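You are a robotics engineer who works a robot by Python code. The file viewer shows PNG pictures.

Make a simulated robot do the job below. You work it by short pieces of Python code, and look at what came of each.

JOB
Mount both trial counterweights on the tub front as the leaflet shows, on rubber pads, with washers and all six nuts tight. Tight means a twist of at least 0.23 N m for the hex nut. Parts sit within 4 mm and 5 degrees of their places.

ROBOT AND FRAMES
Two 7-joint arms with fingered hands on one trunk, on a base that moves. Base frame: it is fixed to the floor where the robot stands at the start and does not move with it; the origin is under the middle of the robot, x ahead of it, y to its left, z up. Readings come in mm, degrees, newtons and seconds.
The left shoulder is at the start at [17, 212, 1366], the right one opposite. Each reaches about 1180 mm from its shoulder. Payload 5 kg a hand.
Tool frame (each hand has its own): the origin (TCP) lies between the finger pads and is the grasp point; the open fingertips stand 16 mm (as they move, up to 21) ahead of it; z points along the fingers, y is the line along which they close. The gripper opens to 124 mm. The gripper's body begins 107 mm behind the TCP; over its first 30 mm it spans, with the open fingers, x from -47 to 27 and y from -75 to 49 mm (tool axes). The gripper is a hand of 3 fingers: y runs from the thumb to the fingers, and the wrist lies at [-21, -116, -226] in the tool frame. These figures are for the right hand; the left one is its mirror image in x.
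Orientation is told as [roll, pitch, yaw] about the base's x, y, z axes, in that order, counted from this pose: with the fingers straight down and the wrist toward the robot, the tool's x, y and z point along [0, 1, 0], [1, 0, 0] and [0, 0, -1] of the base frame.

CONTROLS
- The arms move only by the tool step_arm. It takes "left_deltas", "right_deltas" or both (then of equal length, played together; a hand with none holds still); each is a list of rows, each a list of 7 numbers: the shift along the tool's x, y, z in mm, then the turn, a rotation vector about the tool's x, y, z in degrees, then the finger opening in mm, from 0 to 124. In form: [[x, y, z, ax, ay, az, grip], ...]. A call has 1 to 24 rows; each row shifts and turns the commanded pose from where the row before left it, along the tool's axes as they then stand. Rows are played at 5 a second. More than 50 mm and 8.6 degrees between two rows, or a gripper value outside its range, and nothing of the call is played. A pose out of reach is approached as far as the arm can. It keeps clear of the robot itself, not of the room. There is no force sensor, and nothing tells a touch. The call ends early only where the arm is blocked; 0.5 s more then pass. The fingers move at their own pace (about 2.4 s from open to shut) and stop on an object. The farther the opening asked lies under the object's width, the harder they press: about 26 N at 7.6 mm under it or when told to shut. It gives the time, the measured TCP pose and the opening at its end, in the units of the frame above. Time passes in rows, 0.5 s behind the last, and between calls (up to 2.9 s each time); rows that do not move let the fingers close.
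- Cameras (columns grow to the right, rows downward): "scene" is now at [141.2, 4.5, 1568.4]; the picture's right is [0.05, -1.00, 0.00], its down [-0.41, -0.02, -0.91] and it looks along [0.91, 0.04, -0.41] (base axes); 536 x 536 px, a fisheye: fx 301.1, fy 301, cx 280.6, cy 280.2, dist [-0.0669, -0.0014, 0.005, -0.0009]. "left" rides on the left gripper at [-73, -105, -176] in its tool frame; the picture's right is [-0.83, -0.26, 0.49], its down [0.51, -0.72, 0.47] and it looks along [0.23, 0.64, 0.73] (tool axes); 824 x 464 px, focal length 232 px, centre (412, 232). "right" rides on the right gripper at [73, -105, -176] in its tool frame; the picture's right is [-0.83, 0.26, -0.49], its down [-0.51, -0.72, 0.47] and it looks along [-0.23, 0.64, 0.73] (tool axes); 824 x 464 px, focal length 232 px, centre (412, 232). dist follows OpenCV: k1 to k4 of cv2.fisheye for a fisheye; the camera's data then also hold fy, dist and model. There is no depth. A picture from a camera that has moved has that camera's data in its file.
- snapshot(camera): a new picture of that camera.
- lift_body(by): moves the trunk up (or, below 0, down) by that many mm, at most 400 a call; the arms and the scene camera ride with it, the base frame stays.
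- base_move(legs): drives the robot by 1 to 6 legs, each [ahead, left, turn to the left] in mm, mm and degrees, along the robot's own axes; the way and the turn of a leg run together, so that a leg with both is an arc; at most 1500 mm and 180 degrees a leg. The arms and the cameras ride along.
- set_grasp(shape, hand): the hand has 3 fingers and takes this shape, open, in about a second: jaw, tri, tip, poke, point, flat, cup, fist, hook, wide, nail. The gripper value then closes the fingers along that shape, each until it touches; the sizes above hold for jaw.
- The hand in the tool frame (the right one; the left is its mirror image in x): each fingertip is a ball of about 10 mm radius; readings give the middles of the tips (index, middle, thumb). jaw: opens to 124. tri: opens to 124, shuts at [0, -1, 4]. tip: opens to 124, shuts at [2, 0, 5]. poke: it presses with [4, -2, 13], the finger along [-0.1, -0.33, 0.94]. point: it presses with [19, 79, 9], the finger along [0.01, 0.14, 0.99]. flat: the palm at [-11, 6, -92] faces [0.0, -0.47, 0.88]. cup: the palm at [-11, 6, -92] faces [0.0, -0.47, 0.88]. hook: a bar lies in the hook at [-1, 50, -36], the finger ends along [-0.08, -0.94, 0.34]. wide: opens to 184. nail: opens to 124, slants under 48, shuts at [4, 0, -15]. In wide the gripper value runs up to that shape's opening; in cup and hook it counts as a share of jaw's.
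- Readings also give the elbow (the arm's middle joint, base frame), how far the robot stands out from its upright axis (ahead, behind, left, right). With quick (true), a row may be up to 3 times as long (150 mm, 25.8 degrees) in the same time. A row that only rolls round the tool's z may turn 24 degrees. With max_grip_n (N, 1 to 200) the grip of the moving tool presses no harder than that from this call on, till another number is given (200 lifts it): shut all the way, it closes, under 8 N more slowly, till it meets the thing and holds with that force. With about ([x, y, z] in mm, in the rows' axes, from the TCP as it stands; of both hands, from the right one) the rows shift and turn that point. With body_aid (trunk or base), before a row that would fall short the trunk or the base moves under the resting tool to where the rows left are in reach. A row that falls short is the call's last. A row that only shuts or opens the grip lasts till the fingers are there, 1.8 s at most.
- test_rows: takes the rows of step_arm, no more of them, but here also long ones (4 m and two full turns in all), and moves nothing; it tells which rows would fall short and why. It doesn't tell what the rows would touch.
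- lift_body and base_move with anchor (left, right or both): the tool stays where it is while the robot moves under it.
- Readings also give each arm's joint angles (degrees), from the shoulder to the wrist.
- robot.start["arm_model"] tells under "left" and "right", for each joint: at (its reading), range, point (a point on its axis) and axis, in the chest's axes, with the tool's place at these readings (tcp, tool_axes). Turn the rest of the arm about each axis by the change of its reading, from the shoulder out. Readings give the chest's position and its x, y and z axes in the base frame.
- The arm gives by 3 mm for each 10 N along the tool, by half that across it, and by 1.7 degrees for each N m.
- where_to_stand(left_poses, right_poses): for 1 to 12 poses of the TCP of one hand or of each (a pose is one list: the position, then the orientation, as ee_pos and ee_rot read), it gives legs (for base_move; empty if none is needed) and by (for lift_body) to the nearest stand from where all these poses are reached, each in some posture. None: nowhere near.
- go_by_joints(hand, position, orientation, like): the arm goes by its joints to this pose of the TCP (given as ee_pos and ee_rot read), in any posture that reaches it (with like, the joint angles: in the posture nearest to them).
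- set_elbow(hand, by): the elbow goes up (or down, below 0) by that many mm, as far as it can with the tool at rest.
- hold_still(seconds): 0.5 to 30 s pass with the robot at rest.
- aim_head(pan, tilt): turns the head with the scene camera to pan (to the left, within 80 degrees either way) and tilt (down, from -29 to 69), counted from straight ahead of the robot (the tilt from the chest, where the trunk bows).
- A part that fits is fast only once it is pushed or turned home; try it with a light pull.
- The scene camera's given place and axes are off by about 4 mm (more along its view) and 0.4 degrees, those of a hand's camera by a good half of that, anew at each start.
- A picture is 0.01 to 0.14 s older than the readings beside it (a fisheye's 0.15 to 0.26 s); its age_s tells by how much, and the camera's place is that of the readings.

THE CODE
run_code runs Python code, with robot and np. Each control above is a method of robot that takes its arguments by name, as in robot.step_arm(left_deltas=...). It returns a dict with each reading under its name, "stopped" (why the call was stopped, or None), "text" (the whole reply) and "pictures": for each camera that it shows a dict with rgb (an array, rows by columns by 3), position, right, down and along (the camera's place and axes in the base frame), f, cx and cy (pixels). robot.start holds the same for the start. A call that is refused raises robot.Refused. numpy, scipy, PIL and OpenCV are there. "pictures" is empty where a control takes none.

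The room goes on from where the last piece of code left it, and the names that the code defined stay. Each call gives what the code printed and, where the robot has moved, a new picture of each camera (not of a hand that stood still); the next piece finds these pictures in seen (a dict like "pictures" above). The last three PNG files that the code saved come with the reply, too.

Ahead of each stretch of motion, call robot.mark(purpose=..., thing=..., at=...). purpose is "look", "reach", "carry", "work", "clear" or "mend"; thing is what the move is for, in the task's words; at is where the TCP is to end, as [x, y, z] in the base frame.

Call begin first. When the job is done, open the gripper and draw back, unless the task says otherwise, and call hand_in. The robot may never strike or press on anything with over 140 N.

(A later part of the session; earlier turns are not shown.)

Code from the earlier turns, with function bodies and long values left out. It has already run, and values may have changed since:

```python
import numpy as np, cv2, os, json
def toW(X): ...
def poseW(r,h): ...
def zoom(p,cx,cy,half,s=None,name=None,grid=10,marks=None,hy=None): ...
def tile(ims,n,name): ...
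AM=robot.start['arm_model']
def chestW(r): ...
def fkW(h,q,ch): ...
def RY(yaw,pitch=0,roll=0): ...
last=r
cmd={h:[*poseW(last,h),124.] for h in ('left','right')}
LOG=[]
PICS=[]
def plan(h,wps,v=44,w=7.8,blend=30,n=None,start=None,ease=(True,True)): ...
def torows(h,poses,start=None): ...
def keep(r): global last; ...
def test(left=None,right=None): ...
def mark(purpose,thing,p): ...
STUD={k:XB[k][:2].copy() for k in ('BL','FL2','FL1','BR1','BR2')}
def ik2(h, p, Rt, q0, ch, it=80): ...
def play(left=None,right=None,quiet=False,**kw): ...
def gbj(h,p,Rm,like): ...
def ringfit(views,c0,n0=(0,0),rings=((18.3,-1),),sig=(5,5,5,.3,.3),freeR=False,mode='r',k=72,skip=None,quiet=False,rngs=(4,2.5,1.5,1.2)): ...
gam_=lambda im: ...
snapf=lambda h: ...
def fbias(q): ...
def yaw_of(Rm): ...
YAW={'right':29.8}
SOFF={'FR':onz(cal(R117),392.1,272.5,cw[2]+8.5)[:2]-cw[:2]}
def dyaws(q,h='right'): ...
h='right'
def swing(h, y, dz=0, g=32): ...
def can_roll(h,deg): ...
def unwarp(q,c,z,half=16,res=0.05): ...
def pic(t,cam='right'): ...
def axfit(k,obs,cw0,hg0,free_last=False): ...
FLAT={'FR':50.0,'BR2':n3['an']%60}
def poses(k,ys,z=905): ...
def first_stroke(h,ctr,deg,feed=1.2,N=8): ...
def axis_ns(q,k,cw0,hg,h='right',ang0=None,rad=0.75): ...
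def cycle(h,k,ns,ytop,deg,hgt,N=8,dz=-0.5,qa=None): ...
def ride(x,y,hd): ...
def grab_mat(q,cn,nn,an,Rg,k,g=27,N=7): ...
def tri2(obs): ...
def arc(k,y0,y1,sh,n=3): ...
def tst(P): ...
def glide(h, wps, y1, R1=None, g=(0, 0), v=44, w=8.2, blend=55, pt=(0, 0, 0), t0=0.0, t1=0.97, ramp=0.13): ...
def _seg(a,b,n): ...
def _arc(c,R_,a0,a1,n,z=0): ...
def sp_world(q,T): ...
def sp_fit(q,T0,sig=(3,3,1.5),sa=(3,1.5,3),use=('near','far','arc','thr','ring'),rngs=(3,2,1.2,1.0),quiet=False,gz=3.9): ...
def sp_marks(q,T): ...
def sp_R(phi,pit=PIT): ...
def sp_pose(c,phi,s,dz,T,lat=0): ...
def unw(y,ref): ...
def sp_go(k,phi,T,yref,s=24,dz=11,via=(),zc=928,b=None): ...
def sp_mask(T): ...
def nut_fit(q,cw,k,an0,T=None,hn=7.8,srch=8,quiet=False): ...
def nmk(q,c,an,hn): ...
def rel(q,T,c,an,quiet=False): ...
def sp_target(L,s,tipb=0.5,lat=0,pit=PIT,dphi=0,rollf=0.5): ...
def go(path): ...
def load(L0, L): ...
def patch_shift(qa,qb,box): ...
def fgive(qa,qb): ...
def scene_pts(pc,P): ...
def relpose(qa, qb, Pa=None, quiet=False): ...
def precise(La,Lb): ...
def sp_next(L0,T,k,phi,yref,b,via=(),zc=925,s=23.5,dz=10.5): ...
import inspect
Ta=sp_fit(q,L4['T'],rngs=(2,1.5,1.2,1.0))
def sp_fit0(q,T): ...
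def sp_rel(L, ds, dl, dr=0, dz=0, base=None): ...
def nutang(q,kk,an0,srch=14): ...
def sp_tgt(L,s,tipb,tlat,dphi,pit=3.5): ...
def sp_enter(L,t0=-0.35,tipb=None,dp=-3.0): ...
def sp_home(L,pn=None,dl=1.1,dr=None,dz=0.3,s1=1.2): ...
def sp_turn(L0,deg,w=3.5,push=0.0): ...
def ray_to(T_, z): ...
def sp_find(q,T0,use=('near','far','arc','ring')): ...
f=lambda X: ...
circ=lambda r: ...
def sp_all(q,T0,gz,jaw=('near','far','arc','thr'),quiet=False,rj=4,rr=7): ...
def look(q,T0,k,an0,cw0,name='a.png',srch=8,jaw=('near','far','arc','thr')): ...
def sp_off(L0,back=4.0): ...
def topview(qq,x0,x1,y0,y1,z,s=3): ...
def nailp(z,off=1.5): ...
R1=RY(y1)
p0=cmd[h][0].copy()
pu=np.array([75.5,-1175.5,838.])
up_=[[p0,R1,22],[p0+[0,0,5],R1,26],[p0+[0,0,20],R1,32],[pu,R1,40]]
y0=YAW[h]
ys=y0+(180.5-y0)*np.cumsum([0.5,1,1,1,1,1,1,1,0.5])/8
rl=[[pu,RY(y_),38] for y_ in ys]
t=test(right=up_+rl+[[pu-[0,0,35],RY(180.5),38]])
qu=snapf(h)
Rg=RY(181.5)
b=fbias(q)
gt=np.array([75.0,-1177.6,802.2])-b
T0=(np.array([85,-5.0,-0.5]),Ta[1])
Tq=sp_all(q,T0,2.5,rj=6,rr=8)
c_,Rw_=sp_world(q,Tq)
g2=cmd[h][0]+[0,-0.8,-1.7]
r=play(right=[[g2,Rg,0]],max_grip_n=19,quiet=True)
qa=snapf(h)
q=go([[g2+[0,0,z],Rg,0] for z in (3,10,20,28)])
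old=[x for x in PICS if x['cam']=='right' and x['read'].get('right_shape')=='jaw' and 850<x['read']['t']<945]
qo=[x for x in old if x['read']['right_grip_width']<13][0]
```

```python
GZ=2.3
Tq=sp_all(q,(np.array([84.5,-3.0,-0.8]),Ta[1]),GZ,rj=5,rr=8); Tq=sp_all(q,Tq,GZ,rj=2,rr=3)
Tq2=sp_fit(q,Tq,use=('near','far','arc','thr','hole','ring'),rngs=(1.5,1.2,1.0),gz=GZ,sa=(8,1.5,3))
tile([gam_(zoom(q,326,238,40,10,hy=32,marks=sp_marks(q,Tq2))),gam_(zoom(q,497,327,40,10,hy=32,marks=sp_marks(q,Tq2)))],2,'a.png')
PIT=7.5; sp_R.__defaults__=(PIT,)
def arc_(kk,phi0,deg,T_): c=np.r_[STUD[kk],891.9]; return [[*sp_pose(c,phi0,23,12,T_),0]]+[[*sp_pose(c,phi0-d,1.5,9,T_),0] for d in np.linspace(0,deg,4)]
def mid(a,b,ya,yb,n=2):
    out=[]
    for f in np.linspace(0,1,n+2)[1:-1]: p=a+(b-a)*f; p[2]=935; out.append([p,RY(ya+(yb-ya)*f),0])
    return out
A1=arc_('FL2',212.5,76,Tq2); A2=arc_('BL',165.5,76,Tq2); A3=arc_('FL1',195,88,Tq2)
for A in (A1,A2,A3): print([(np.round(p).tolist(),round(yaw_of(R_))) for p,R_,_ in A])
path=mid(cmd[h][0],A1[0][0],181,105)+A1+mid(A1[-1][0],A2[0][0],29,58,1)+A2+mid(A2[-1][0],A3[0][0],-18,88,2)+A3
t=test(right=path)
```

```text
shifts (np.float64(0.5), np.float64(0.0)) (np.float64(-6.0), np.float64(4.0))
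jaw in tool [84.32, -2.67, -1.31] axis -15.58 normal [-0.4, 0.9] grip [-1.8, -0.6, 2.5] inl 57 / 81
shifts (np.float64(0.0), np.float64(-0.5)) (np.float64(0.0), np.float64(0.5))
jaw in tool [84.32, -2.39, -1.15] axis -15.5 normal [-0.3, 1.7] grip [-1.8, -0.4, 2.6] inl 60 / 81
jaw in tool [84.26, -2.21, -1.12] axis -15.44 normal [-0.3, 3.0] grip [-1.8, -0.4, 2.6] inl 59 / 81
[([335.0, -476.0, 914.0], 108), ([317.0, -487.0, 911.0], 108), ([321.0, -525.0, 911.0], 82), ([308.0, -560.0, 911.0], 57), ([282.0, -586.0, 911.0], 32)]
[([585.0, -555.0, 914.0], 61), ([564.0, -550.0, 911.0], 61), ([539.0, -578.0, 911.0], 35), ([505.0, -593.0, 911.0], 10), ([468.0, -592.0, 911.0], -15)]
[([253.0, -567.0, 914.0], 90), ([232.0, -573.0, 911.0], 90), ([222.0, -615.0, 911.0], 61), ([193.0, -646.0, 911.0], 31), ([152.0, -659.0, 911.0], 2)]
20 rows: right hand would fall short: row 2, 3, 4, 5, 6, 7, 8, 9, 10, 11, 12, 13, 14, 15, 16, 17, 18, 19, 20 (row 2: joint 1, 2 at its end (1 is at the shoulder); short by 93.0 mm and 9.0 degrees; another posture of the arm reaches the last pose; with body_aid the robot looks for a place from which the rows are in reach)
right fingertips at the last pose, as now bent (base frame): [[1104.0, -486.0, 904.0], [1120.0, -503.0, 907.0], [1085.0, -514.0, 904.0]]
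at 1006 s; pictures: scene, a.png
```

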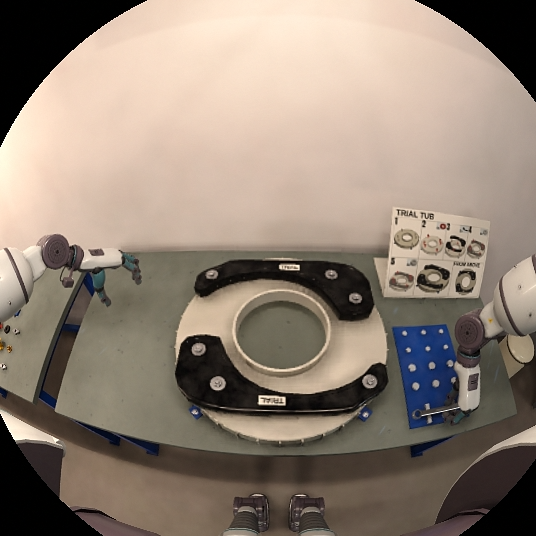

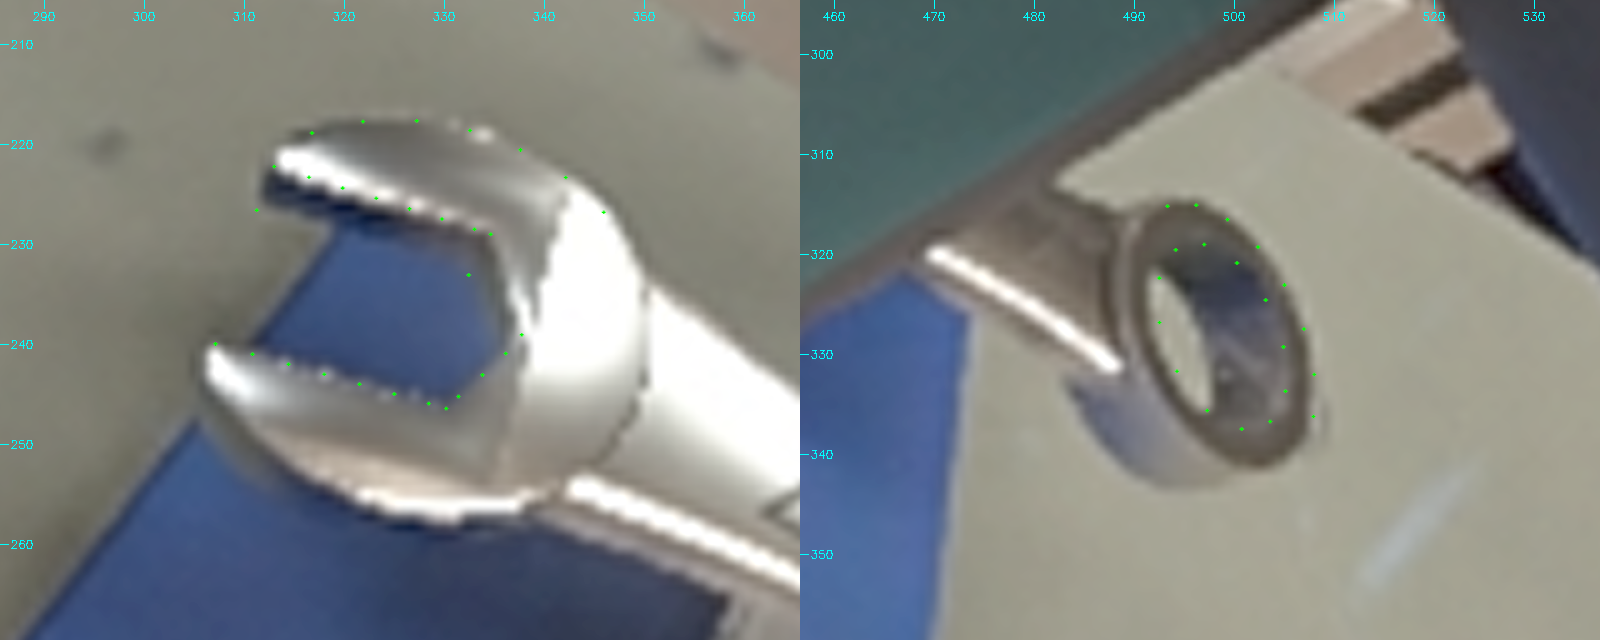

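```python
for l in LOG:
    if 'right_joint angles' in l and (l['t']>985 or 927<l['t']<936 or abs(l['t']-975.2)<.1 or abs(l['t']-962.1)<.1): print(l['t'],l['right_joint angles'],np.round(toW(np.array(l['right_elbow']))),np.round(toW(np.array(l['chest position']))),l['trunk travel left (down, up)'])
print(AM['right']['range'])
```

```text
928.1 [92.7, 76.6, -124.4, 114.9, 94.5, -81.0, -142.8] [  -71. -1389.  1325.] [-233. -721. 1369.] [-549.0, 15.0]
929.3 [90.3, 74.8, -124.6, 112.6, 93.8, -78.7, -143.8] [  -56. -1383.  1317.] [-233. -721. 1369.] [-549.0, 15.0]
930.9 [90.3, 74.8, -124.6, 112.6, 93.8, -78.7, -143.7] [  -56. -1383.  1317.] [-233. -721. 1369.] [-549.0, 15.0]
932.4 [92.9, 78.3, -122.2, 116.5, 94.5, -83.7, -142.8] [  -80. -1393.  1329.] [-233. -721. 1369.] [-549.0, 15.0]
935.4 [91.6, 46.7, -110.1, 112.3, 117.4, -65.2, -99.9] [  137. -1253.  1303.] [-234. -721. 1370.] [-549.0, 15.0]
962.1 [91.8, 12.7, -107.9, 55.2, 114.3, -102.7, -154.5] [  257. -1001.  1283.] [-233. -721. 1369.] [-549.0, 15.0]
975.2 [96.1, 13.7, -113.6, 90.0, 41.1, -67.2, 95.7] [  257. -1008.  1316.] [-235. -721. 1369.] [-549.0, 15.0]
985.5 [85.0, 14.0, -110.0, 52.8, 49.7, -62.7, 101.8] [  241. -1011.  1229.] [-234. -721. 1369.] [-549.0, 15.0]
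987.5 [93.1, 20.3, -108.4, 67.1, 52.0, -71.0, 102.5] [  245. -1061.  1294.] [-234. -721. 1369.] [-549.0, 15.0]
992.5 [74.7, 95.6, -126.2, 129.8, -12.6, -38.5, 101.4] [ -234. -1412.  1358.] [-239. -722. 1374.] [-549.0, 15.0]
994.5 [74.0, 94.0, -127.4, 128.3, -15.8, -38.8, 105.0] [ -224. -1411.  1354.] [-239. -722. 1374.] [-553.0, 10.0]
996.6 [70.3, 99.2, -119.3, 132.5, -9.4, -37.5, 97.7] [ -258. -1412.  1376.] [-237. -721. 1371.] [-553.0, 10.0]
997.5 [70.3, 99.2, -119.2, 132.6, -9.3, -37.5, 97.6] [ -257. -1413.  1376.] [-237. -722. 1371.] [-553.0, 10.0]
1002.3 [-56.4, 128.7, 5.6, 114.8, -65.7, 52.2, 28.8] [   77. -1299.  1462.] [-239. -722. 1372.] [-553.0, 10.0]
1003.8 [-61.5, 129.9, 7.6, 112.2, -66.3, 50.3, 28.2] [   93. -1294.  1440.] [-239. -721. 1372.] [-553.0, 10.0]
1004.5 [-61.6, 129.9, 7.5, 112.1, -66.3, 50.3, 28.1] [   91. -1295.  1440.] [-239. -721. 1372.] [-553.0, 10.0]
1005.2 [-61.5, 129.9, 7.5, 112.2, -66.4, 50.3, 28.1] [   90. -1292.  1437.] [-239. -721. 1374.] [-553.0, 10.0]
1006.4 [-56.8, 129.0, 5.4, 114.7, -66.3, 51.9, 28.3] [   79. -1299.  1461.] [-239. -721. 1373.] [-553.0, 10.0]
[[-66.0, 170.0], [-23.0, 147.0], [-147.0, 147.0], [2.0, 144.0], [-164.0, 164.0], [-115.0, 115.0], [-172.0, 172.0]]
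at 1006 s; pictures: none, as the robot has not moved
```

```python
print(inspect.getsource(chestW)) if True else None
ch=chestW(last); qn_=np.array(last['right_joint angles'])
def track(q0,poses_):
    out=[]; qq=np.array(q0,float)
    for p_,R_,_ in poses_: qq,e=ik2(h,np.array(p_,float),R_,qq,ch,it=40); out.append((np.round(qq),round(e,1)))
    return out
qT,e=ik2(h,np.array([300,-560,1000.]),RY(107),[95,0,-110,80,80,-75,-30],ch); print(np.round(qT),e)
def sim(q0,q1,n=11):
    for f in np.linspace(0,1,n):
        p_,R_,P_,_=fkW(h,q0+(q1-q0)*f,ch); ends=p_+np.array([[100,-5,0],[-120,10,0]])@R_.T; print(round(f,1),np.round(p_),'tilt',round(np.degrees(np.arccos(-R_[2,2]))),'low',round(ends[:,2].min()),'elbow',np.round(P_[3]))
qS,e=ik2(h,np.array([90,-1170,960.]),RY(181),qn_,ch); print(np.round(qS),e); sim(qS,qT)
for nm,wp,yy in (('turn first',[[60,-1170,930]],[90]),('turn to 60',[[60,-1170,930]],[60]),('turn to 20',[[75,-1170,930]],[20]),('up',[[75,-1170,1000]],[181])):
    P=[[np.array([75,-1176,880.]),RY(181),0]]; y_=181
    for y2 in np.linspace(181,yy[0],6)[1:]: P.append([np.array(wp[0],float),RY(y2),0])
    for f in np.linspace(0,1,9)[1:]: P.append([np.array(wp[0])+(np.array([335,-476,930])-wp[0])*f+[60*np.sin(np.pi*f),0,0],RY(yy[0]+(107-yy[0])*f),0])
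    P+=A1[1:]
    print(nm); t=robot.test_rows(right_deltas=torows(h,P)); print(t['text'][:260].split('\n')[0])
```

```text
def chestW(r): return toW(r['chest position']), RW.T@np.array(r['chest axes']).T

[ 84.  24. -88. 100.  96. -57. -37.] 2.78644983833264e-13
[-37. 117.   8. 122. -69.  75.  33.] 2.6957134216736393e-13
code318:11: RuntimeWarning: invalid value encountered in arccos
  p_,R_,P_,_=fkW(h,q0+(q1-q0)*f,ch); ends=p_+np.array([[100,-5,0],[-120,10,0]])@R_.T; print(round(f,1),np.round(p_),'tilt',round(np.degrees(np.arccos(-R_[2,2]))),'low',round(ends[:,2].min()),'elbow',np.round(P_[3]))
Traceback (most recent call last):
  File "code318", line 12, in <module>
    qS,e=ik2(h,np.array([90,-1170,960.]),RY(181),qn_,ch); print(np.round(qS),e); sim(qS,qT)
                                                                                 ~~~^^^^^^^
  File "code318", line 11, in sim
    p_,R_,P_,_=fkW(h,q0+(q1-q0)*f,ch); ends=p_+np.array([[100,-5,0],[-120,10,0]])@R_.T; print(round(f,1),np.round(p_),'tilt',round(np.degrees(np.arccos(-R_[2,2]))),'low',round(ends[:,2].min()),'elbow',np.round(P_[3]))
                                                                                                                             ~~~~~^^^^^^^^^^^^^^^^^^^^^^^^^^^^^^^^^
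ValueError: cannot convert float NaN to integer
at 1006 s; pictures: none, as the robot has not moved
```

```python
def sim(q0,q1,n=11):
    for f in np.linspace(0,1,n):
        p_,R_,P_,_=fkW(h,q0+(q1-q0)*f,ch); ends=p_+np.array([[100,-5,0],[-120,10,0]])@R_.T; print(round(f,1),np.round(p_),'tilt',round(np.degrees(np.arccos(np.clip(-R_[2,2],-1,1)))),'low',round(ends[:,2].min()),'elbow',np.round(P_[3]))
sim(qS,qT)
for nm,wp,yy in (('turn first',[[60,-1170,930]],[90]),('turn to 60',[[60,-1170,930]],[60]),('turn to 20',[[75,-1170,930]],[20]),('up',[[75,-1170,1000]],[181])):
    P=[[np.array([75,-1176,880.]),RY(181),0]]; y_=181
    for y2 in np.linspace(181,yy[0],6)[1:]: P.append([np.array(wp[0],float),RY(y2),0])
    for f in np.linspace(0,1,9)[1:]: P.append([np.array(wp[0])+(np.array([335,-476,930])-wp[0])*f+[60*np.sin(np.pi*f),0,0],RY(yy[0]+(107-yy[0])*f),0])
    P+=A1[1:]
    print(nm); t=robot.test_rows(right_deltas=torows(h,P)); print(t['text'][:300].split('\n')[0])
```

```text
0.0 [   90. -1170.   960.] tilt 0 low 960 elbow [  -31. -1356.  1496.]
0.1 [  120. -1116.   959.] tilt 22 low 924 elbow [ -104. -1388.  1467.]
0.2 [  191. -1074.   976.] tilt 41 low 910 elbow [ -157. -1407.  1412.]
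0.3 [  275. -1055.   997.] tilt 56 low 914 elbow [ -183. -1410.  1341.]
0.4 [  353. -1045.  1002.] tilt 62 low 917 elbow [ -177. -1399.  1265.]
0.5 [  417. -1012.   987.] tilt 59 low 910 elbow [ -140. -1373.  1198.]
0.6 [ 459. -937.  962.] tilt 50 low 900 elbow [  -78. -1335.  1150.]
0.7 [ 471. -825.  948.] tilt 39 low 902 elbow [    1. -1285.  1129.]
0.8 [ 442. -704.  952.] tilt 27 low 921 elbow [   85. -1226.  1140.]
0.9 [ 378. -608.  972.] tilt 14 low 955 elbow [  162. -1159.  1182.]
1.0 [ 300. -560. 1000.] tilt 0 low 1000 elbow [  221. -1086.  1250.]
turn first
right hand would fall short: row 11, 12, 13, 14, 15, 16, 17, 18 (row 11: joint 1, 2 at its end (1 is at the shoulder); short by 15.0 mm and 0.0 degrees; another posture of the arm reaches the last pose; with body_aid the robot looks for a place from which the rows are in reach)
turn to 60
right hand would fall short: row 12, 13, 14, 15, 16, 17, 18 (row 12: joint 1, 2 at its end (1 is at the shoulder); short by 90.0 mm and 6.0 degrees; another posture of the arm reaches the last pose; with body_aid the robot looks for a place from which the rows are in reach)
turn to 20
every row is in reach
up
right hand would fall short: row 11, 12, 13, 14, 15, 16, 17, 18 (row 11: joint 1, 2 at its end (1 is at the shoulder); short by 66.0 mm and 7.0 degrees; another posture of the arm reaches the last pose; with body_aid the robot looks for a place from which the rows are in reach)
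at 1006 s; pictures: scene
```

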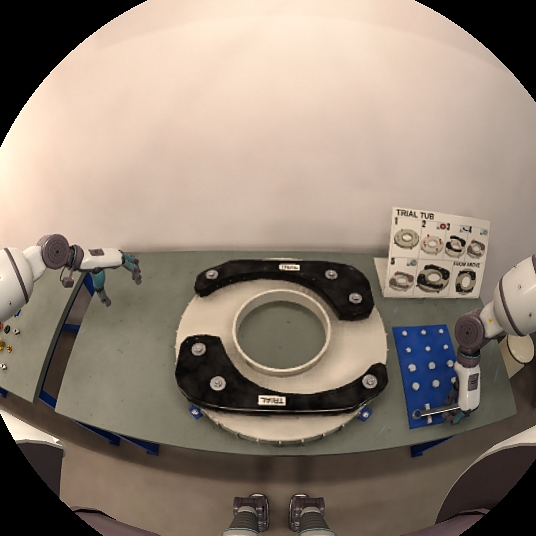

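```python
LF=np.array([[488+(646-488)*a,-1060-b*330,785+260*a] for a in np.linspace(0,1,8) for b in np.linspace(0,1,10)])
HP=np.array([[100,-5,0],[50,0,0],[0,0,15],[-60,5,0],[-120,10,0],[0,50,-100],[0,-60,-90],[73,-105,-176],[-21,-116,-226]],float)
def rate(q0,q1):
    P=[fkW(h,q0+(q1-q0)*f,ch) for f in np.linspace(0,1,21)]; X=np.array([x[0] for x in P]); d=X[-1]-X[0]; d/=np.linalg.norm(d); bul=np.linalg.norm(np.cross(X-X[0],d),axis=1).max()
    H=np.vstack([x[0]+HP@x[1].T for x in P]); return dict(bulge=round(bul),sink=round(min(X[0,2],X[-1,2])-X[:,2].min()),low=round(H[:,2].min()),leaf=round(np.linalg.norm(H[:,None]-LF,axis=2).min()),tilt=round(max(np.degrees(np.arccos(np.clip(-x[1][2,2],-1,1))) for x in P)),xmax=round(H[:,0].max()),dq=round(np.abs(q1-q0).max()))
for ps,ys_ in (([85,-1165,990],181),([85,-1165,990],150),([150,-1100,1000],170)):
    qS,e=ik2(h,np.array(ps,float),RY(ys_),qn_,ch)
    for pt,yt,like in (([335,-490,1010],108,[95,10,-110,80,85,-75,-35]),([560,-570,1010],61,[95,5,-110,65,70,-80,10]),([260,-580,1010],90,[95,10,-110,100,80,-70,-15]),([300,-800,1020],130,[92,30,-110,100,100,-75,-70])):
        for it in (6,80):
            qT,e=ik2(h,np.array(pt,float),RY(yt),like,ch,it=it+5)
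            print(ps,ys_,pt,yt,np.round(qT).astype(int).tolist(),round(e,1),rate(qS,qT))
```

```text
[85, -1165, 990] 181 [335, -490, 1010] 108 [87, 14, -90, 89, 101, -57, -40] 0.0 {'bulge': 306, 'sink': 42, 'low': 902, 'leaf': 100, 'tilt': 65, 'xmax': 608, 'dq': 168}
[85, -1165, 990] 181 [335, -490, 1010] 108 [85, 14, -87, 89, 99, -59, -40] 0.0 {'bulge': 311, 'sink': 46, 'low': 898, 'leaf': 96, 'tilt': 65, 'xmax': 609, 'dq': 166}
[85, -1165, 990] 181 [560, -570, 1010] 61 [88, 16, -89, 71, 85, -48, -7] 0.0 {'bulge': 276, 'sink': 70, 'low': 887, 'leaf': 15, 'tilt': 59, 'xmax': 706, 'dq': 152}
[85, -1165, 990] 181 [560, -570, 1010] 61 [86, 16, -86, 71, 83, -50, -7] 0.0 {'bulge': 284, 'sink': 70, 'low': 886, 'leaf': 10, 'tilt': 59, 'xmax': 708, 'dq': 150}
[85, -1165, 990] 181 [260, -580, 1010] 90 [89, 29, -96, 113, 81, -47, -6] 0.0 {'bulge': 218, 'sink': 4, 'low': 940, 'leaf': 229, 'tilt': 61, 'xmax': 508, 'dq': 149}
[85, -1165, 990] 181 [260, -580, 1010] 90 [85, 29, -91, 113, 80, -50, -7] 0.0 {'bulge': 226, 'sink': 4, 'low': 939, 'leaf': 216, 'tilt': 61, 'xmax': 512, 'dq': 147}
[85, -1165, 990] 181 [300, -800, 1020] 130 [93, 45, -96, 104, 119, -70, -79] 0.0 {'bulge': 262, 'sink': 40, 'low': 897, 'leaf': 107, 'tilt': 69, 'xmax': 542, 'dq': 187}
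[85, -1165, 990] 181 [300, -800, 1020] 130 [88, 45, -91, 104, 117, -73, -77] 0.0 {'bulge': 270, 'sink': 41, 'low': 897, 'leaf': 100, 'tilt': 69, 'xmax': 543, 'dq': 184}
[85, -1165, 990] 150 [335, -490, 1010] 108 [87, 14, -90, 89, 101, -57, -40] 0.0 {'bulge': 302, 'sink': 39, 'low': 916, 'leaf': 89, 'tilt': 59, 'xmax': 611, 'dq': 158}
[85, -1165, 990] 150 [335, -490, 1010] 108 [85, 14, -87, 89, 99, -59, -40] 0.0 {'bulge': 306, 'sink': 43, 'low': 911, 'leaf': 82, 'tilt': 59, 'xmax': 612, 'dq': 156}
[85, -1165, 990] 150 [560, -570, 1010] 61 [88, 16, -89, 71, 85, -48, -7] 0.0 {'bulge': 264, 'sink': 65, 'low': 904, 'leaf': 21, 'tilt': 54, 'xmax': 704, 'dq': 142}
[85, -1165, 990] 150 [560, -570, 1010] 61 [86, 16, -86, 71, 83, -50, -7] 0.0 {'bulge': 272, 'sink': 65, 'low': 902, 'leaf': 21, 'tilt': 54, 'xmax': 706, 'dq': 139}
[85, -1165, 990] 150 [260, -580, 1010] 90 [89, 29, -96, 113, 81, -47, -6] 0.0 {'bulge': 218, 'sink': 3, 'low': 948, 'leaf': 212, 'tilt': 56, 'xmax': 512, 'dq': 138}
[85, -1165, 990] 150 [260, -580, 1010] 90 [85, 29, -91, 113, 80, -50, -7] 0.0 {'bulge': 225, 'sink': 4, 'low': 947, 'leaf': 200, 'tilt': 56, 'xmax': 516, 'dq': 137}
[85, -1165, 990] 150 [300, -800, 1020] 130 [93, 45, -96, 104, 119, -70, -79] 0.0 {'bulge': 259, 'sink': 40, 'low': 901, 'leaf': 93, 'tilt': 62, 'xmax': 548, 'dq': 176}
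[85, -1165, 990] 150 [300, -800, 1020] 130 [88, 45, -91, 104, 117, -73, -77] 0.0 {'bulge': 267, 'sink': 40, 'low': 901, 'leaf': 88, 'tilt': 62, 'xmax': 549, 'dq': 173}
[150, -1100, 1000] 170 [335, -490, 1010] 108 [87, 14, -90, 89, 101, -57, -40] 0.0 {'bulge': 316, 'sink': 72, 'low': 892, 'leaf': 39, 'tilt': 60, 'xmax': 614, 'dq': 156}
[150, -1100, 1000] 170 [335, -490, 1010] 108 [85, 14, -87, 89, 99, -59, -40] 0.0 {'bulge': 320, 'sink': 77, 'low': 887, 'leaf': 40, 'tilt': 60, 'xmax': 614, 'dq': 154}
[150, -1100, 1000] 170 [560, -570, 1010] 61 [88, 16, -89, 71, 85, -48, -7] 0.0 {'bulge': 323, 'sink': 99, 'low': 880, 'leaf': 14, 'tilt': 54, 'xmax': 703, 'dq': 140}
[150, -1100, 1000] 170 [560, -570, 1010] 61 [86, 16, -86, 71, 83, -50, -7] 0.0 {'bulge': 330, 'sink': 100, 'low': 878, 'leaf': 10, 'tilt': 55, 'xmax': 705, 'dq': 138}
[150, -1100, 1000] 170 [260, -580, 1010] 90 [89, 29, -96, 113, 81, -47, -6] 0.0 {'bulge': 229, 'sink': 0, 'low': 978, 'leaf': 160, 'tilt': 55, 'xmax': 523, 'dq': 137}
[150, -1100, 1000] 170 [260, -580, 1010] 90 [85, 29, -91, 113, 80, -50, -7] 0.0 {'bulge': 235, 'sink': 0, 'low': 977, 'leaf': 150, 'tilt': 55, 'xmax': 524, 'dq': 135}
[150, -1100, 1000] 170 [300, -800, 1020] 130 [93, 45, -96, 104, 119, -70, -79] 0.0 {'bulge': 286, 'sink': 54, 'low': 897, 'leaf': 79, 'tilt': 64, 'xmax': 543, 'dq': 175}
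[150, -1100, 1000] 170 [300, -800, 1020] 130 [88, 45, -91, 104, 117, -73, -77] 0.0 {'bulge': 293, 'sink': 54, 'low': 897, 'leaf': 79, 'tilt': 65, 'xmax': 543, 'dq': 172}
at 1006 s; pictures: none, as the robot has not moved
```

```python
ps=np.array([85,-1160,1000.]); best=[]
qS,e=ik2(h,ps,RY(170),qn_,ch)
for pt,yt in (([240,-575,1010],88),([230,-575,1010],82),([215,-585,1015],82),([230,-575,1030],88)):
    qT,e=ik2(h,np.array(pt,float),RY(yt),[95,10,-110,100,80,-70,-15],ch,it=11); best.append((pt,yt,qT)); print(pt,yt,np.round(qT).tolist(),rate(qS,qT))
path=glide(h,[ps],170,RY(170),v=42); t=test(right=path); assert 'every row' in t['text']
mark('carry','spanner',best[1][0]); r=play(right=path,quiet=True); YAW[h]=170; print(r['t'],r['right_grip_width'],r['right_joint angles'])
qS=np.array(r['right_joint angles']); ch=chestW(r)
for pt,yt,qT in best: print(pt,yt,rate(qS,qT))
```

```text
[240, -575, 1010] 88 [89.0, 29.0, -96.0, 116.0, 76.0, -47.0, 1.0] {'bulge': 215, 'sink': 4, 'low': 951, 'leaf': 245, 'tilt': 59, 'xmax': 494, 'dq': 139}
[230, -575, 1010] 82 [89.0, 29.0, -97.0, 119.0, 69.0, -48.0, 13.0] {'bulge': 203, 'sink': 5, 'low': 950, 'leaf': 261, 'tilt': 57, 'xmax': 478, 'dq': 131}
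[215, -585, 1015] 82 [90.0, 31.0, -97.0, 122.0, 68.0, -48.0, 15.0] {'bulge': 201, 'sink': 4, 'low': 952, 'leaf': 274, 'tilt': 57, 'xmax': 465, 'dq': 130}
[230, -575, 1030] 88 [91.0, 29.0, -96.0, 118.0, 77.0, -48.0, 3.0] {'bulge': 219, 'sink': 4, 'low': 954, 'leaf': 255, 'tilt': 59, 'xmax': 490, 'dq': 139}
6 rows: every row is in reach
right fingertips at the last pose, as now bent (base frame): [[1365.0, -942.0, 989.0], [1351.0, -922.0, 989.0], [1388.0, -919.0, 991.0]]
1008.1 13.8 [-27.1, 125.6, -4.6, 124.1, -54.8, 64.6, 32.7]
[240, -575, 1010] 88 {'bulge': 214, 'sink': 3, 'low': 940, 'leaf': 198, 'tilt': 50, 'xmax': 486, 'dq': 131}
[230, -575, 1010] 82 {'bulge': 202, 'sink': 4, 'low': 939, 'leaf': 212, 'tilt': 49, 'xmax': 471, 'dq': 124}
[215, -585, 1015] 82 {'bulge': 199, 'sink': 3, 'low': 942, 'leaf': 225, 'tilt': 49, 'xmax': 459, 'dq': 122}
[230, -575, 1030] 88 {'bulge': 218, 'sink': 2, 'low': 945, 'leaf': 208, 'tilt': 51, 'xmax': 484, 'dq': 132}
at 1008 s; pictures: scene, right
```

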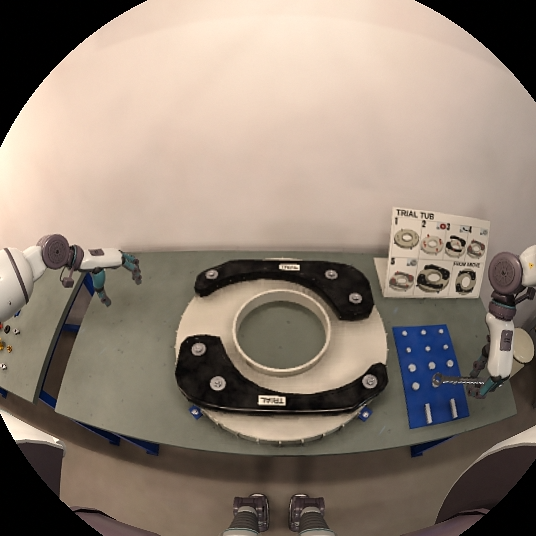

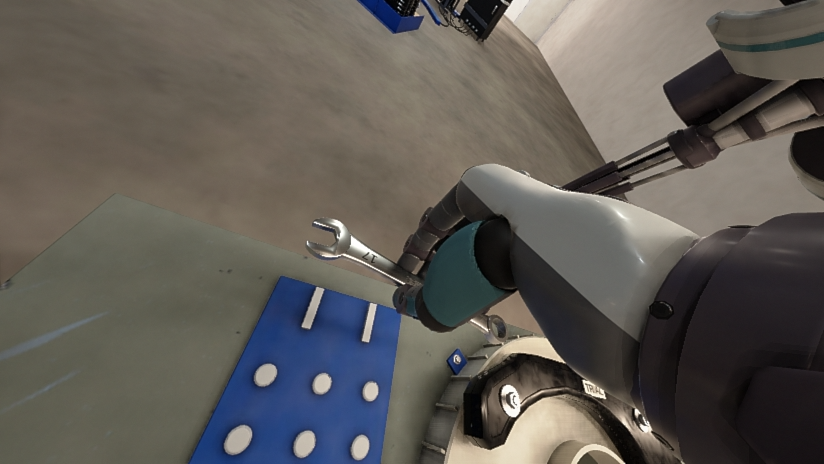

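```python
pt=np.array([228,-578,1015.]); yt=78
qT,e=ik2(h,pt,RY(yt),[95,10,-110,100,80,-70,-15],ch,it=11); print(np.round(qT),rate(qS,qT))
mark('carry','spanner',pt)
try:
    r=gbj(h,pt,RY(yt),qT); YAW[h]=yt; cmd[h][2]=0; q=snapf(h); print(fbias(q),dyaws(q)[0])
except robot.Refused as e: print('refused',e)
```

```text
[ 90.  30. -97. 121.  65. -49.  20.] {'bulge': 197, 'sink': 4, 'low': 940, 'leaf': 217, 'tilt': 48, 'xmax': 465, 'dq': 120}
refused it found no way there; nothing moved
at 1008 s; pictures: scene
```

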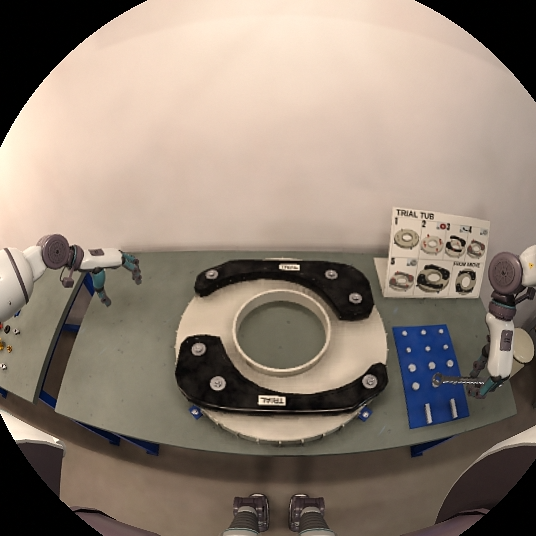

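```python
C=[]
for pt in ([228,-578,1010],[260,-560,1010],[240,-650,1010],[250,-750,1010],[200,-850,1010],[160,-950,1000],[120,-1050,1000],[300,-570,1010]):
    for yt in (30,45,60,75,90):
        for like in ([95,10,-110,100,80,-70,-15],[70,30,-70,110,40,-50,20],[100,30,-125,110,60,-70,20]):
            qT,e=ik2(h,np.array(pt,float),RY(yt),like,ch,it=11)
            if e<1:
                R_=rate(qS,qT)
                if R_['bulge']<185 and R_['low']>925 and R_['leaf']>100 and R_['sink']<40: C.append((pt,yt,qT,R_))
for c_ in C: print(c_[0],c_[1],np.round(c_[2]).astype(int).tolist(),c_[3])
```

```text
bulge': 165, 'sink': 12, 'low': 933, 'leaf': 224, 'tilt': 40, 'xmax': 433, 'dq': 129}
[228, -578, 1010] 60 [88, 29, -97, 125, 49, -57, 46] {'bulge': 180, 'sink': 8, 'low': 935, 'leaf': 220, 'tilt': 44, 'xmax': 446, 'dq': 122}
[228, -578, 1010] 60 [94, 28, -103, 125, 49, -53, 51] {'bulge': 168, 'sink': 8, 'low': 936, 'leaf': 234, 'tilt': 43, 'xmax': 441, 'dq': 121}
[228, -578, 1010] 75 [95, 29, -104, 121, 62, -44, 28] {'bulge': 178, 'sink': 4, 'low': 940, 'leaf': 235, 'tilt': 47, 'xmax': 454, 'dq': 122}
[260, -560, 1010] 30 [93, 21, -102, 123, 40, -73, 82] {'bulge': 176, 'sink': 16, 'low': 928, 'leaf': 190, 'tilt': 38, 'xmax': 449, 'dq': 138}
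[260, -560, 1010] 45 [88, 25, -97, 122, 43, -65, 62] {'bulge': 183, 'sink': 12, 'low': 928, 'leaf': 190, 'tilt': 41, 'xmax': 459, 'dq': 130}
[260, -560, 1010] 45 [93, 24, -102, 122, 44, -62, 66] {'bulge': 172, 'sink': 12, 'low': 930, 'leaf': 203, 'tilt': 41, 'xmax': 456, 'dq': 126}
[260, -560, 1010] 60 [94, 26, -102, 119, 52, -51, 47] {'bulge': 175, 'sink': 8, 'low': 933, 'leaf': 210, 'tilt': 44, 'xmax': 466, 'dq': 121}
[240, -650, 1010] 30 [87, 34, -98, 132, 37, -75, 76] {'bulge': 154, 'sink': 10, 'low': 937, 'leaf': 212, 'tilt': 38, 'xmax': 417, 'dq': 139}
[240, -650, 1010] 30 [93, 33, -104, 132, 37, -71, 81] {'bulge': 142, 'sink': 10, 'low': 939, 'leaf': 221, 'tilt': 38, 'xmax': 413, 'dq': 136}
[240, -650, 1010] 45 [88, 37, -98, 130, 42, -63, 59] {'bulge': 153, 'sink': 7, 'low': 941, 'leaf': 222, 'tilt': 40, 'xmax': 424, 'dq': 128}
[240, -650, 1010] 45 [94, 36, -104, 130, 42, -59, 64] {'bulge': 140, 'sink': 6, 'low': 942, 'leaf': 233, 'tilt': 40, 'xmax': 420, 'dq': 124}
[240, -650, 1010] 60 [89, 39, -98, 128, 52, -53, 40] {'bulge': 159, 'sink': 4, 'low': 945, 'leaf': 225, 'tilt': 43, 'xmax': 437, 'dq': 118}
[240, -650, 1010] 60 [95, 38, -105, 128, 51, -49, 44] {'bulge': 145, 'sink': 3, 'low': 945, 'leaf': 240, 'tilt': 43, 'xmax': 431, 'dq': 122}
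[240, -650, 1010] 75 [90, 39, -98, 124, 66, -47, 17] {'bulge': 175, 'sink': 1, 'low': 948, 'leaf': 220, 'tilt': 47, 'xmax': 452, 'dq': 121}
[240, -650, 1010] 75 [98, 38, -107, 124, 66, -41, 20] {'bulge': 158, 'sink': 1, 'low': 949, 'leaf': 240, 'tilt': 47, 'xmax': 445, 'dq': 125}
[240, -650, 1010] 90 [100, 36, -108, 120, 86, -37, -8] {'bulge': 181, 'sink': 0, 'low': 951, 'leaf': 228, 'tilt': 51, 'xmax': 464, 'dq': 140}
[250, -750, 1010] 30 [88, 49, -99, 136, 38, -67, 69] {'bulge': 124, 'sink': 4, 'low': 950, 'leaf': 222, 'tilt': 38, 'xmax': 400, 'dq': 131}
[250, -750, 1010] 30 [58, 46, -66, 136, 36, -80, 51] {'bulge': 165, 'sink': 9, 'low': 944, 'leaf': 206, 'tilt': 44, 'xmax': 410, 'dq': 144}
[250, -750, 1010] 30 [95, 47, -107, 136, 38, -64, 73] {'bulge': 110, 'sink': 3, 'low': 951, 'leaf': 231, 'tilt': 36, 'xmax': 396, 'dq': 128}
[250, -750, 1010] 45 [89, 51, -99, 133, 46, -56, 50] {'bulge': 128, 'sink': 1, 'low': 954, 'leaf': 227, 'tilt': 40, 'xmax': 411, 'dq': 120}
[250, -750, 1010] 45 [62, 49, -69, 133, 46, -69, 36] {'bulge': 167, 'sink': 5, 'low': 950, 'leaf': 205, 'tilt': 45, 'xmax': 421, 'dq': 133}
[250, -750, 1010] 45 [96, 50, -108, 133, 45, -52, 55] {'bulge': 112, 'sink': 1, 'low': 954, 'leaf': 238, 'tilt': 39, 'xmax': 405, 'dq': 124}
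[250, -750, 1010] 60 [90, 52, -100, 130, 58, -47, 28] {'bulge': 139, 'sink': 0, 'low': 958, 'leaf': 224, 'tilt': 43, 'xmax': 425, 'dq': 117}
[250, -750, 1010] 60 [67, 51, -73, 130, 58, -60, 18] {'bulge': 175, 'sink': 2, 'low': 955, 'leaf': 198, 'tilt': 47, 'xmax': 435, 'dq': 125}
[250, -750, 1010] 60 [99, 51, -109, 130, 57, -42, 33] {'bulge': 122, 'sink': 0, 'low': 958, 'leaf': 239, 'tilt': 43, 'xmax': 418, 'dq': 126}
[250, -750, 1010] 75 [91, 52, -100, 126, 75, -43, 3] {'bulge': 162, 'sink': 0, 'low': 961, 'leaf': 213, 'tilt': 48, 'xmax': 443, 'dq': 130}
[250, -750, 1010] 75 [102, 50, -112, 126, 76, -36, 6] {'bulge': 140, 'sink': 0, 'low': 961, 'leaf': 233, 'tilt': 47, 'xmax': 435, 'dq': 130}
[250, -750, 1010] 90 [103, 48, -113, 122, 96, -37, -24] {'bulge': 169, 'sink': 0, 'low': 962, 'leaf': 213, 'tilt': 52, 'xmax': 456, 'dq': 151}
[200, -850, 1010] 45 [89, 68, -102, 141, 46, -50, 42] {'bulge': 111, 'sink': 0, 'low': 968, 'leaf': 261, 'tilt': 39, 'xmax': 362, 'dq': 117}
[200, -850, 1010] 45 [58, 67, -68, 141, 49, -59, 32] {'bulge': 140, 'sink': 1, 'low': 963, 'leaf': 251, 'tilt': 42, 'xmax': 375, 'dq': 124}
[200, -850, 1010] 45 [100, 66, -114, 141, 45, -46, 46] {'bulge': 98, 'sink': 0, 'low': 968, 'leaf': 267, 'tilt': 38, 'xmax': 357, 'dq': 127}
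[200, -850, 1010] 60 [92, 68, -103, 138, 62, -43, 18] {'bulge': 128, 'sink': 0, 'low': 972, 'leaf': 253, 'tilt': 43, 'xmax': 377, 'dq': 119}
[200, -850, 1010] 60 [64, 68, -73, 137, 63, -53, 11] {'bulge': 155, 'sink': 0, 'low': 967, 'leaf': 242, 'tilt': 45, 'xmax': 388, 'dq': 118}
[200, -850, 1010] 60 [103, 66, -116, 138, 61, -38, 22] {'bulge': 112, 'sink': 0, 'low': 972, 'leaf': 264, 'tilt': 42, 'xmax': 372, 'dq': 130}
[200, -850, 1010] 75 [93, 67, -104, 133, 80, -41, -9] {'bulge': 153, 'sink': 0, 'low': 973, 'leaf': 239, 'tilt': 47, 'xmax': 396, 'dq': 135}
[200, -850, 1010] 75 [70, 67, -77, 133, 78, -51, -11] {'bulge': 177, 'sink': 0, 'low': 969, 'leaf': 226, 'tilt': 49, 'xmax': 405, 'dq': 133}
[200, -850, 1010] 75 [107, 65, -119, 133, 81, -35, -7] {'bulge': 134, 'sink': 0, 'low': 974, 'leaf': 252, 'tilt': 47, 'xmax': 391, 'dq': 136}
[200, -850, 1010] 90 [93, 65, -103, 129, 96, -45, -33] {'bulge': 182, 'sink': 0, 'low': 967, 'leaf': 218, 'tilt': 52, 'xmax': 416, 'dq': 151}
[200, -850, 1010] 90 [108, 62, -119, 129, 100, -37, -34] {'bulge': 163, 'sink': 0, 'low': 972, 'leaf': 231, 'tilt': 52, 'xmax': 411, 'dq': 155}
[160, -950, 1000] 60 [94, 84, -109, 139, 73, -38, -2] {'bulge': 138, 'sink': 0, 'low': 980, 'leaf': 274, 'tilt': 44, 'xmax': 342, 'dq': 127}
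[160, -950, 1000] 60 [60, 84, -74, 139, 73, -41, -4] {'bulge': 147, 'sink': 0, 'low': 977, 'leaf': 274, 'tilt': 44, 'xmax': 354, 'dq': 128}
[160, -950, 1000] 60 [109, 83, -125, 139, 72, -36, -2] {'bulge': 130, 'sink': 0, 'low': 980, 'leaf': 274, 'tilt': 43, 'xmax': 339, 'dq': 136}
[160, -950, 1000] 75 [95, 82, -109, 135, 90, -41, -28] {'bulge': 166, 'sink': 0, 'low': 971, 'leaf': 257, 'tilt': 49, 'xmax': 362, 'dq': 145}
[160, -950, 1000] 75 [66, 82, -77, 135, 89, -45, -28] {'bulge': 177, 'sink': 0, 'low': 972, 'leaf': 256, 'tilt': 49, 'xmax': 372, 'dq': 144}
[160, -950, 1000] 75 [112, 81, -127, 135, 91, -38, -29] {'bulge': 156, 'sink': 0, 'low': 971, 'leaf': 256, 'tilt': 49, 'xmax': 359, 'dq': 146}
[160, -950, 1000] 90 [112, 77, -126, 132, 106, -43, -51] {'bulge': 179, 'sink': 10, 'low': 949, 'leaf': 237, 'tilt': 53, 'xmax': 377, 'dq': 160}
[120, -1050, 1000] 45 [95, 102, -111, 141, 72, -37, -3] {'bulge': 149, 'sink': 0, 'low': 980, 'leaf': 333, 'tilt': 42, 'xmax': 304, 'dq': 127}
[120, -1050, 1000] 45 [50, 102, -72, 141, 70, -28, 2] {'bulge': 117, 'sink': 0, 'low': 980, 'leaf': 323, 'tilt': 37, 'xmax': 311, 'dq': 124}
[120, -1050, 1000] 45 [109, 103, -124, 141, 73, -40, -5] {'bulge': 160, 'sink': 0, 'low': 980, 'leaf': 336, 'tilt': 45, 'xmax': 299, 'dq': 136}
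[120, -1050, 1000] 60 [97, 100, -112, 137, 90, -40, -30] {'bulge': 179, 'sink': 0, 'low': 979, 'leaf': 315, 'tilt': 48, 'xmax': 322, 'dq': 145}
[120, -1050, 1000] 60 [57, 99, -76, 137, 93, -33, -30] {'bulge': 161, 'sink': 0, 'low': 980, 'leaf': 308, 'tilt': 45, 'xmax': 336, 'dq': 147}
[300, -570, 1010] 30 [89, 24, -97, 119, 40, -72, 74] {'bulge': 184, 'sink': 15, 'low': 926, 'leaf': 161, 'tilt': 39, 'xmax': 471, 'dq': 137}
[300, -570, 1010] 30 [94, 23, -102, 119, 42, -69, 78] {'bulge': 172, 'sink': 14, 'low': 928, 'leaf': 171, 'tilt': 39, 'xmax': 468, 'dq': 134}
[300, -570, 1010] 45 [89, 26, -96, 117, 46, -62, 57] {'bulge': 182, 'sink': 11, 'low': 929, 'leaf': 172, 'tilt': 42, 'xmax': 482, 'dq': 126}
[300, -570, 1010] 45 [94, 26, -102, 117, 47, -58, 61] {'bulge': 170, 'sink': 10, 'low': 930, 'leaf': 182, 'tilt': 41, 'xmax': 478, 'dq': 123}
[300, -570, 1010] 60 [95, 27, -102, 115, 56, -48, 41] {'bulge': 174, 'sink': 7, 'low': 933, 'leaf': 187, 'tilt': 44, 'xmax': 490, 'dq': 122}
at 1008 s; pictures: none, as the robot has not moved
```

```python
for pt,yt in (([240,-640,1010],75),([240,-650,1010],60),([250,-750,1010],60),([250,-750,1010],45),([200,-850,1010],50)):
    pt=np.array(pt,float); qT,e=ik2(h,pt,RY(yt),[100,30,-125,110,60,-70,20],ch,it=11); mark('carry','spanner',pt)
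    try:
        r=gbj(h,pt,RY(yt),qT); YAW[h]=yt; cmd[h][2]=0; q=snapf(h); print('went',pt,yt,fbias(q),dyaws(q)[0]); break
    except robot.Refused as e: print('refused',pt,yt,e)
```

```text
refused [ 240. -640. 1010.] 75 it found no way there; nothing moved
refused [ 240. -650. 1010.] 60 it found no way there; nothing moved
refused [ 250. -750. 1010.] 60 it found no way there; nothing moved
refused [ 250. -750. 1010.] 45 it found no way there; nothing moved
refused [ 200. -850. 1010.] 50 it found no way there; nothing moved
at 1008 s; pictures: scene
```

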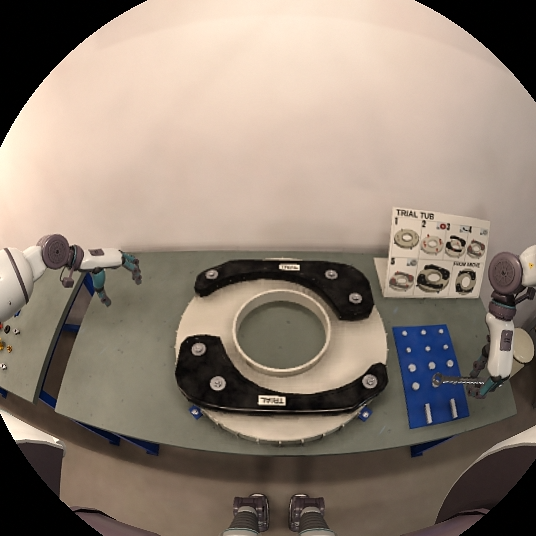

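```python
AB=arc_('BL',165.5,76,Tq2)
def cand(wp,ymid,n1=9):
    p0=cmd[h][0]; P=[]
    for f in np.linspace(0,1,n1+1)[1:]: P.append([p0+(np.array(wp,float)-p0)*f,RY(170+(ymid-170)*f),0])
    e_=np.array([585,-555,935.])
    for f in np.linspace(0,1,10)[1:]: P.append([np.array(wp,float)+(e_-wp)*f,RY(ymid+(61-ymid)*max(0,(f-0.3)/0.7)),0])
    return P+AB[1:]
for wp in ([85,-1160,960],[60,-1150,1000],[130,-1100,960],[160,-1020,960],[200,-950,960],[90,-1220,960]):
    out=[]
    for ym in (0,15,30,45,60):
        t=robot.test_rows(right_deltas=torows(h,cand(wp,ym)))['text']; out.append((ym,'ok' if 'every row' in t else t.split('(')[1][:34]))
    print(wp,out)
```

```text
[85, -1160, 960] [(0, 'ok'), (15, 'ok'), (30, 'ok'), (45, 'row 20: joint 5, 7 at its end '), (60, 'row 15: joint 1, 2 at its end ')]
[60, -1150, 1000] [(0, 'row 9: joint 4 at its end '), (15, 'row 10: joint 4 at its end '), (30, 'ok'), (45, 'row 20: joint 5, 7 at its end '), (60, 'row 16: joint 1, 2 at its end ')]
[130, -1100, 960] [(0, 'ok'), (15, 'ok'), (30, 'row 20: joint 5, 7 at its end '), (45, 'row 20: joint 5, 7 at its end '), (60, 'row 15: joint 1, 2 at its end ')]
[160, -1020, 960] [(0, 'row 9: joint 4 at its end '), (15, 'row 15: joint 1, 2 at its end '), (30, 'row 20: joint 5, 7 at its end '), (45, 'row 20: joint 5, 7 at its end '), (60, 'row 15: joint 1, 2 at its end ')]
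[200, -950, 960] [(0, 'row 13: joint 1, 2 at its end '), (15, 'row 14: joint 1, 2 at its end '), (30, 'row 14: joint 1, 2 at its end '), (45, 'row 14: joint 1, 2 at its end '), (60, 'row 14: joint 1, 2 at its end ')]
[90, -1220, 960] [(0, 'ok'), (15, 'ok'), (30, 'ok'), (45, 'row 20: joint 5, 7 at its end '), (60, 'row 15: joint 2 at its end ')]
at 1008 s; pictures: scene
```

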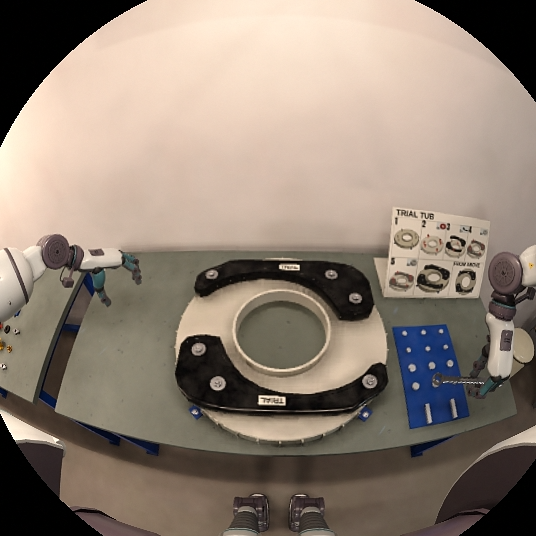

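```python
wp=np.array([100,-1155,955.]); path=glide(h,[wp],12,RY(12)); print(len(path))
e_=np.array([585,-555,935.]); tail=[[wp+(e_-wp)*f,RY(12+49*max(0,(f-0.3)/0.7)),0] for f in np.linspace(0,1,7)[1:]]+AB[1:]
t=robot.test_rows(right_deltas=torows(h,path[::-1][::2][::-1]+tail))['text']; print(t); assert 'every row' in t
mark('carry','spanner',wp); q=go(path); print(last['right_joint angles'])
```

```text
23
every row is in reach
right fingertips at the last pose, as now bent (base frame): [[1304.0, -231.0, 907.0], [1314.0, -253.0, 909.0], [1278.0, -252.0, 907.0]]
t 1013.1 yaw 12.0 g 13.0 [[8.1, 15.6, 4.7], [-15.0, 16.0, 5.2], [0.7, -15.4, 3.1]] bias [-0.9 -0.1 -5.2] dyaw -0.47
[27.8, 110.1, -68.5, 139.3, 2.5, -23.5, 86.6]
at 1013 s; pictures: scene, right
```

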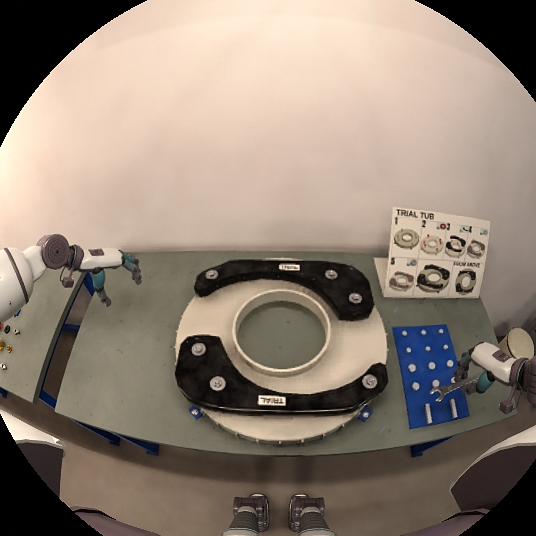

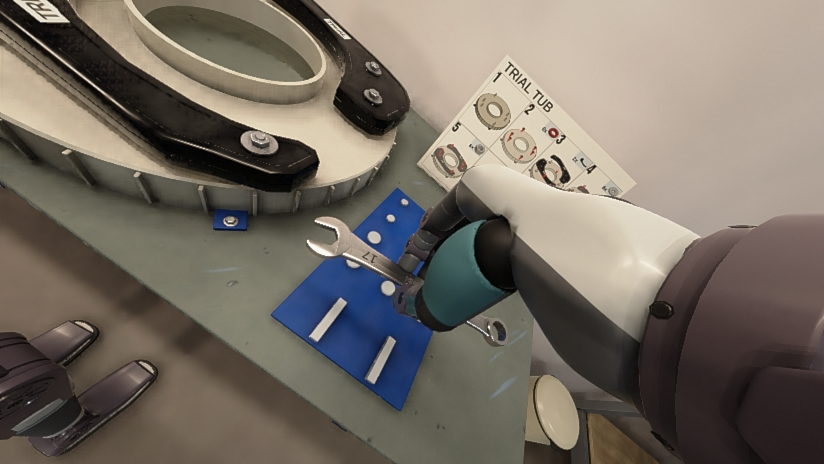

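```python
Tq=sp_all(q,Tq2,GZ,rj=3,rr=5)
k='BL'; FLAT[k]=15.5; b=np.array([0.3,-1.0,-0.5])
c=np.r_[STUD[k]+SOFF[k]*0.5,891.9]; p1,R1=sp_pose(c,165.5-3,24,16,Tq); p1=p1-b; y1=unw(yaw_of(R1),60); print(np.round(p1),y1)
path=glide(h,[[300,-900,950],[p1[0]-20,p1[1]-35,938],p1],y1,R1,v=42,blend=40,t0=0.3,t1=0.88)
t=test(right=path); assert 'every row' in t['text']
mark('carry','spanner',p1); q=go(path); print(last['right_joint angles'])
def arrive(q,T_):
    T1=sp_all(q,T_,GZ,quiet=True); cw=ringfit([q],[*STUD[k],891.9],rings=((18.2,-1),),sig=(4,4,0.3,.001,.001),skip=sp_mask(T1),rngs=(6,4,2.5,1.5,1.2),quiet=True)[0]
    L=look(q,T1,k,FLAT[k],cw)
    print('free depth',np.round(ringfit([q],L['cw'],rings=((18.2,-1),),sig=(5,5,10,.001,.001),skip=sp_mask(L['T']),rngs=(2.5,1.5,1.2),quiet=True)[0]-L['cw'],2)); return L
L1=arrive(q,Tq)
```

```text
shifts (np.float64(0.5), np.float64(-1.0)) (np.float64(0.0), np.float64(2.5))
jaw in tool [84.43, -1.63, -1.61] axis -14.46 normal [-0.3, 1.4] grip [-1.7, -1.2, 2.1] inl 71 / 72
[ 583. -559.  918.] 58.33227809122917
20 rows: every row is in reach
right fingertips at the last pose, as now bent (base frame): [[1349.0, -130.0, 914.0], [1371.0, -127.0, 917.0], [1361.0, -161.0, 915.0]]
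t 1017.6 yaw 58.3 g 13.4 [[8.2, 15.4, 4.0], [-15.0, 16.0, 5.2], [0.2, -16.5, 3.6]] bias [ 1.4 -0.6  1.9] dyaw -0.25
[66.3, 9.8, -62.3, 67.4, 52.2, -53.1, -11.8]
shifts (np.float64(0.0), np.float64(0.0)) (np.float64(0.0), np.float64(0.0))
jaw in tool [84.13, -3.1, -1.59] axis -15.59 normal [-0.5, 2.3] grip [-1.9, -1.0, 2.4] inl 51 / 62
c [488.65, -510.44, 891.84] tilt 0.0 toward 55 R [18.2] inl 63 / 63 med 0.07
nut off washer [-0.88, -0.12] flats 16.3 high 7.32 inl 62 / 64 of 64
{'phi': 163.33, 'pn': 166.26, 'da': -2.93, 's': 25.11, 'lat': 1.02, 'tlat': 0.37, 'dz': 18.13, 'tipb': 10.23, 'pit': 7.35, 'roll': 0.58}
free depth [ 0.1  0.4 -0.7]
at 1018 s; pictures: scene, right, a.png
```

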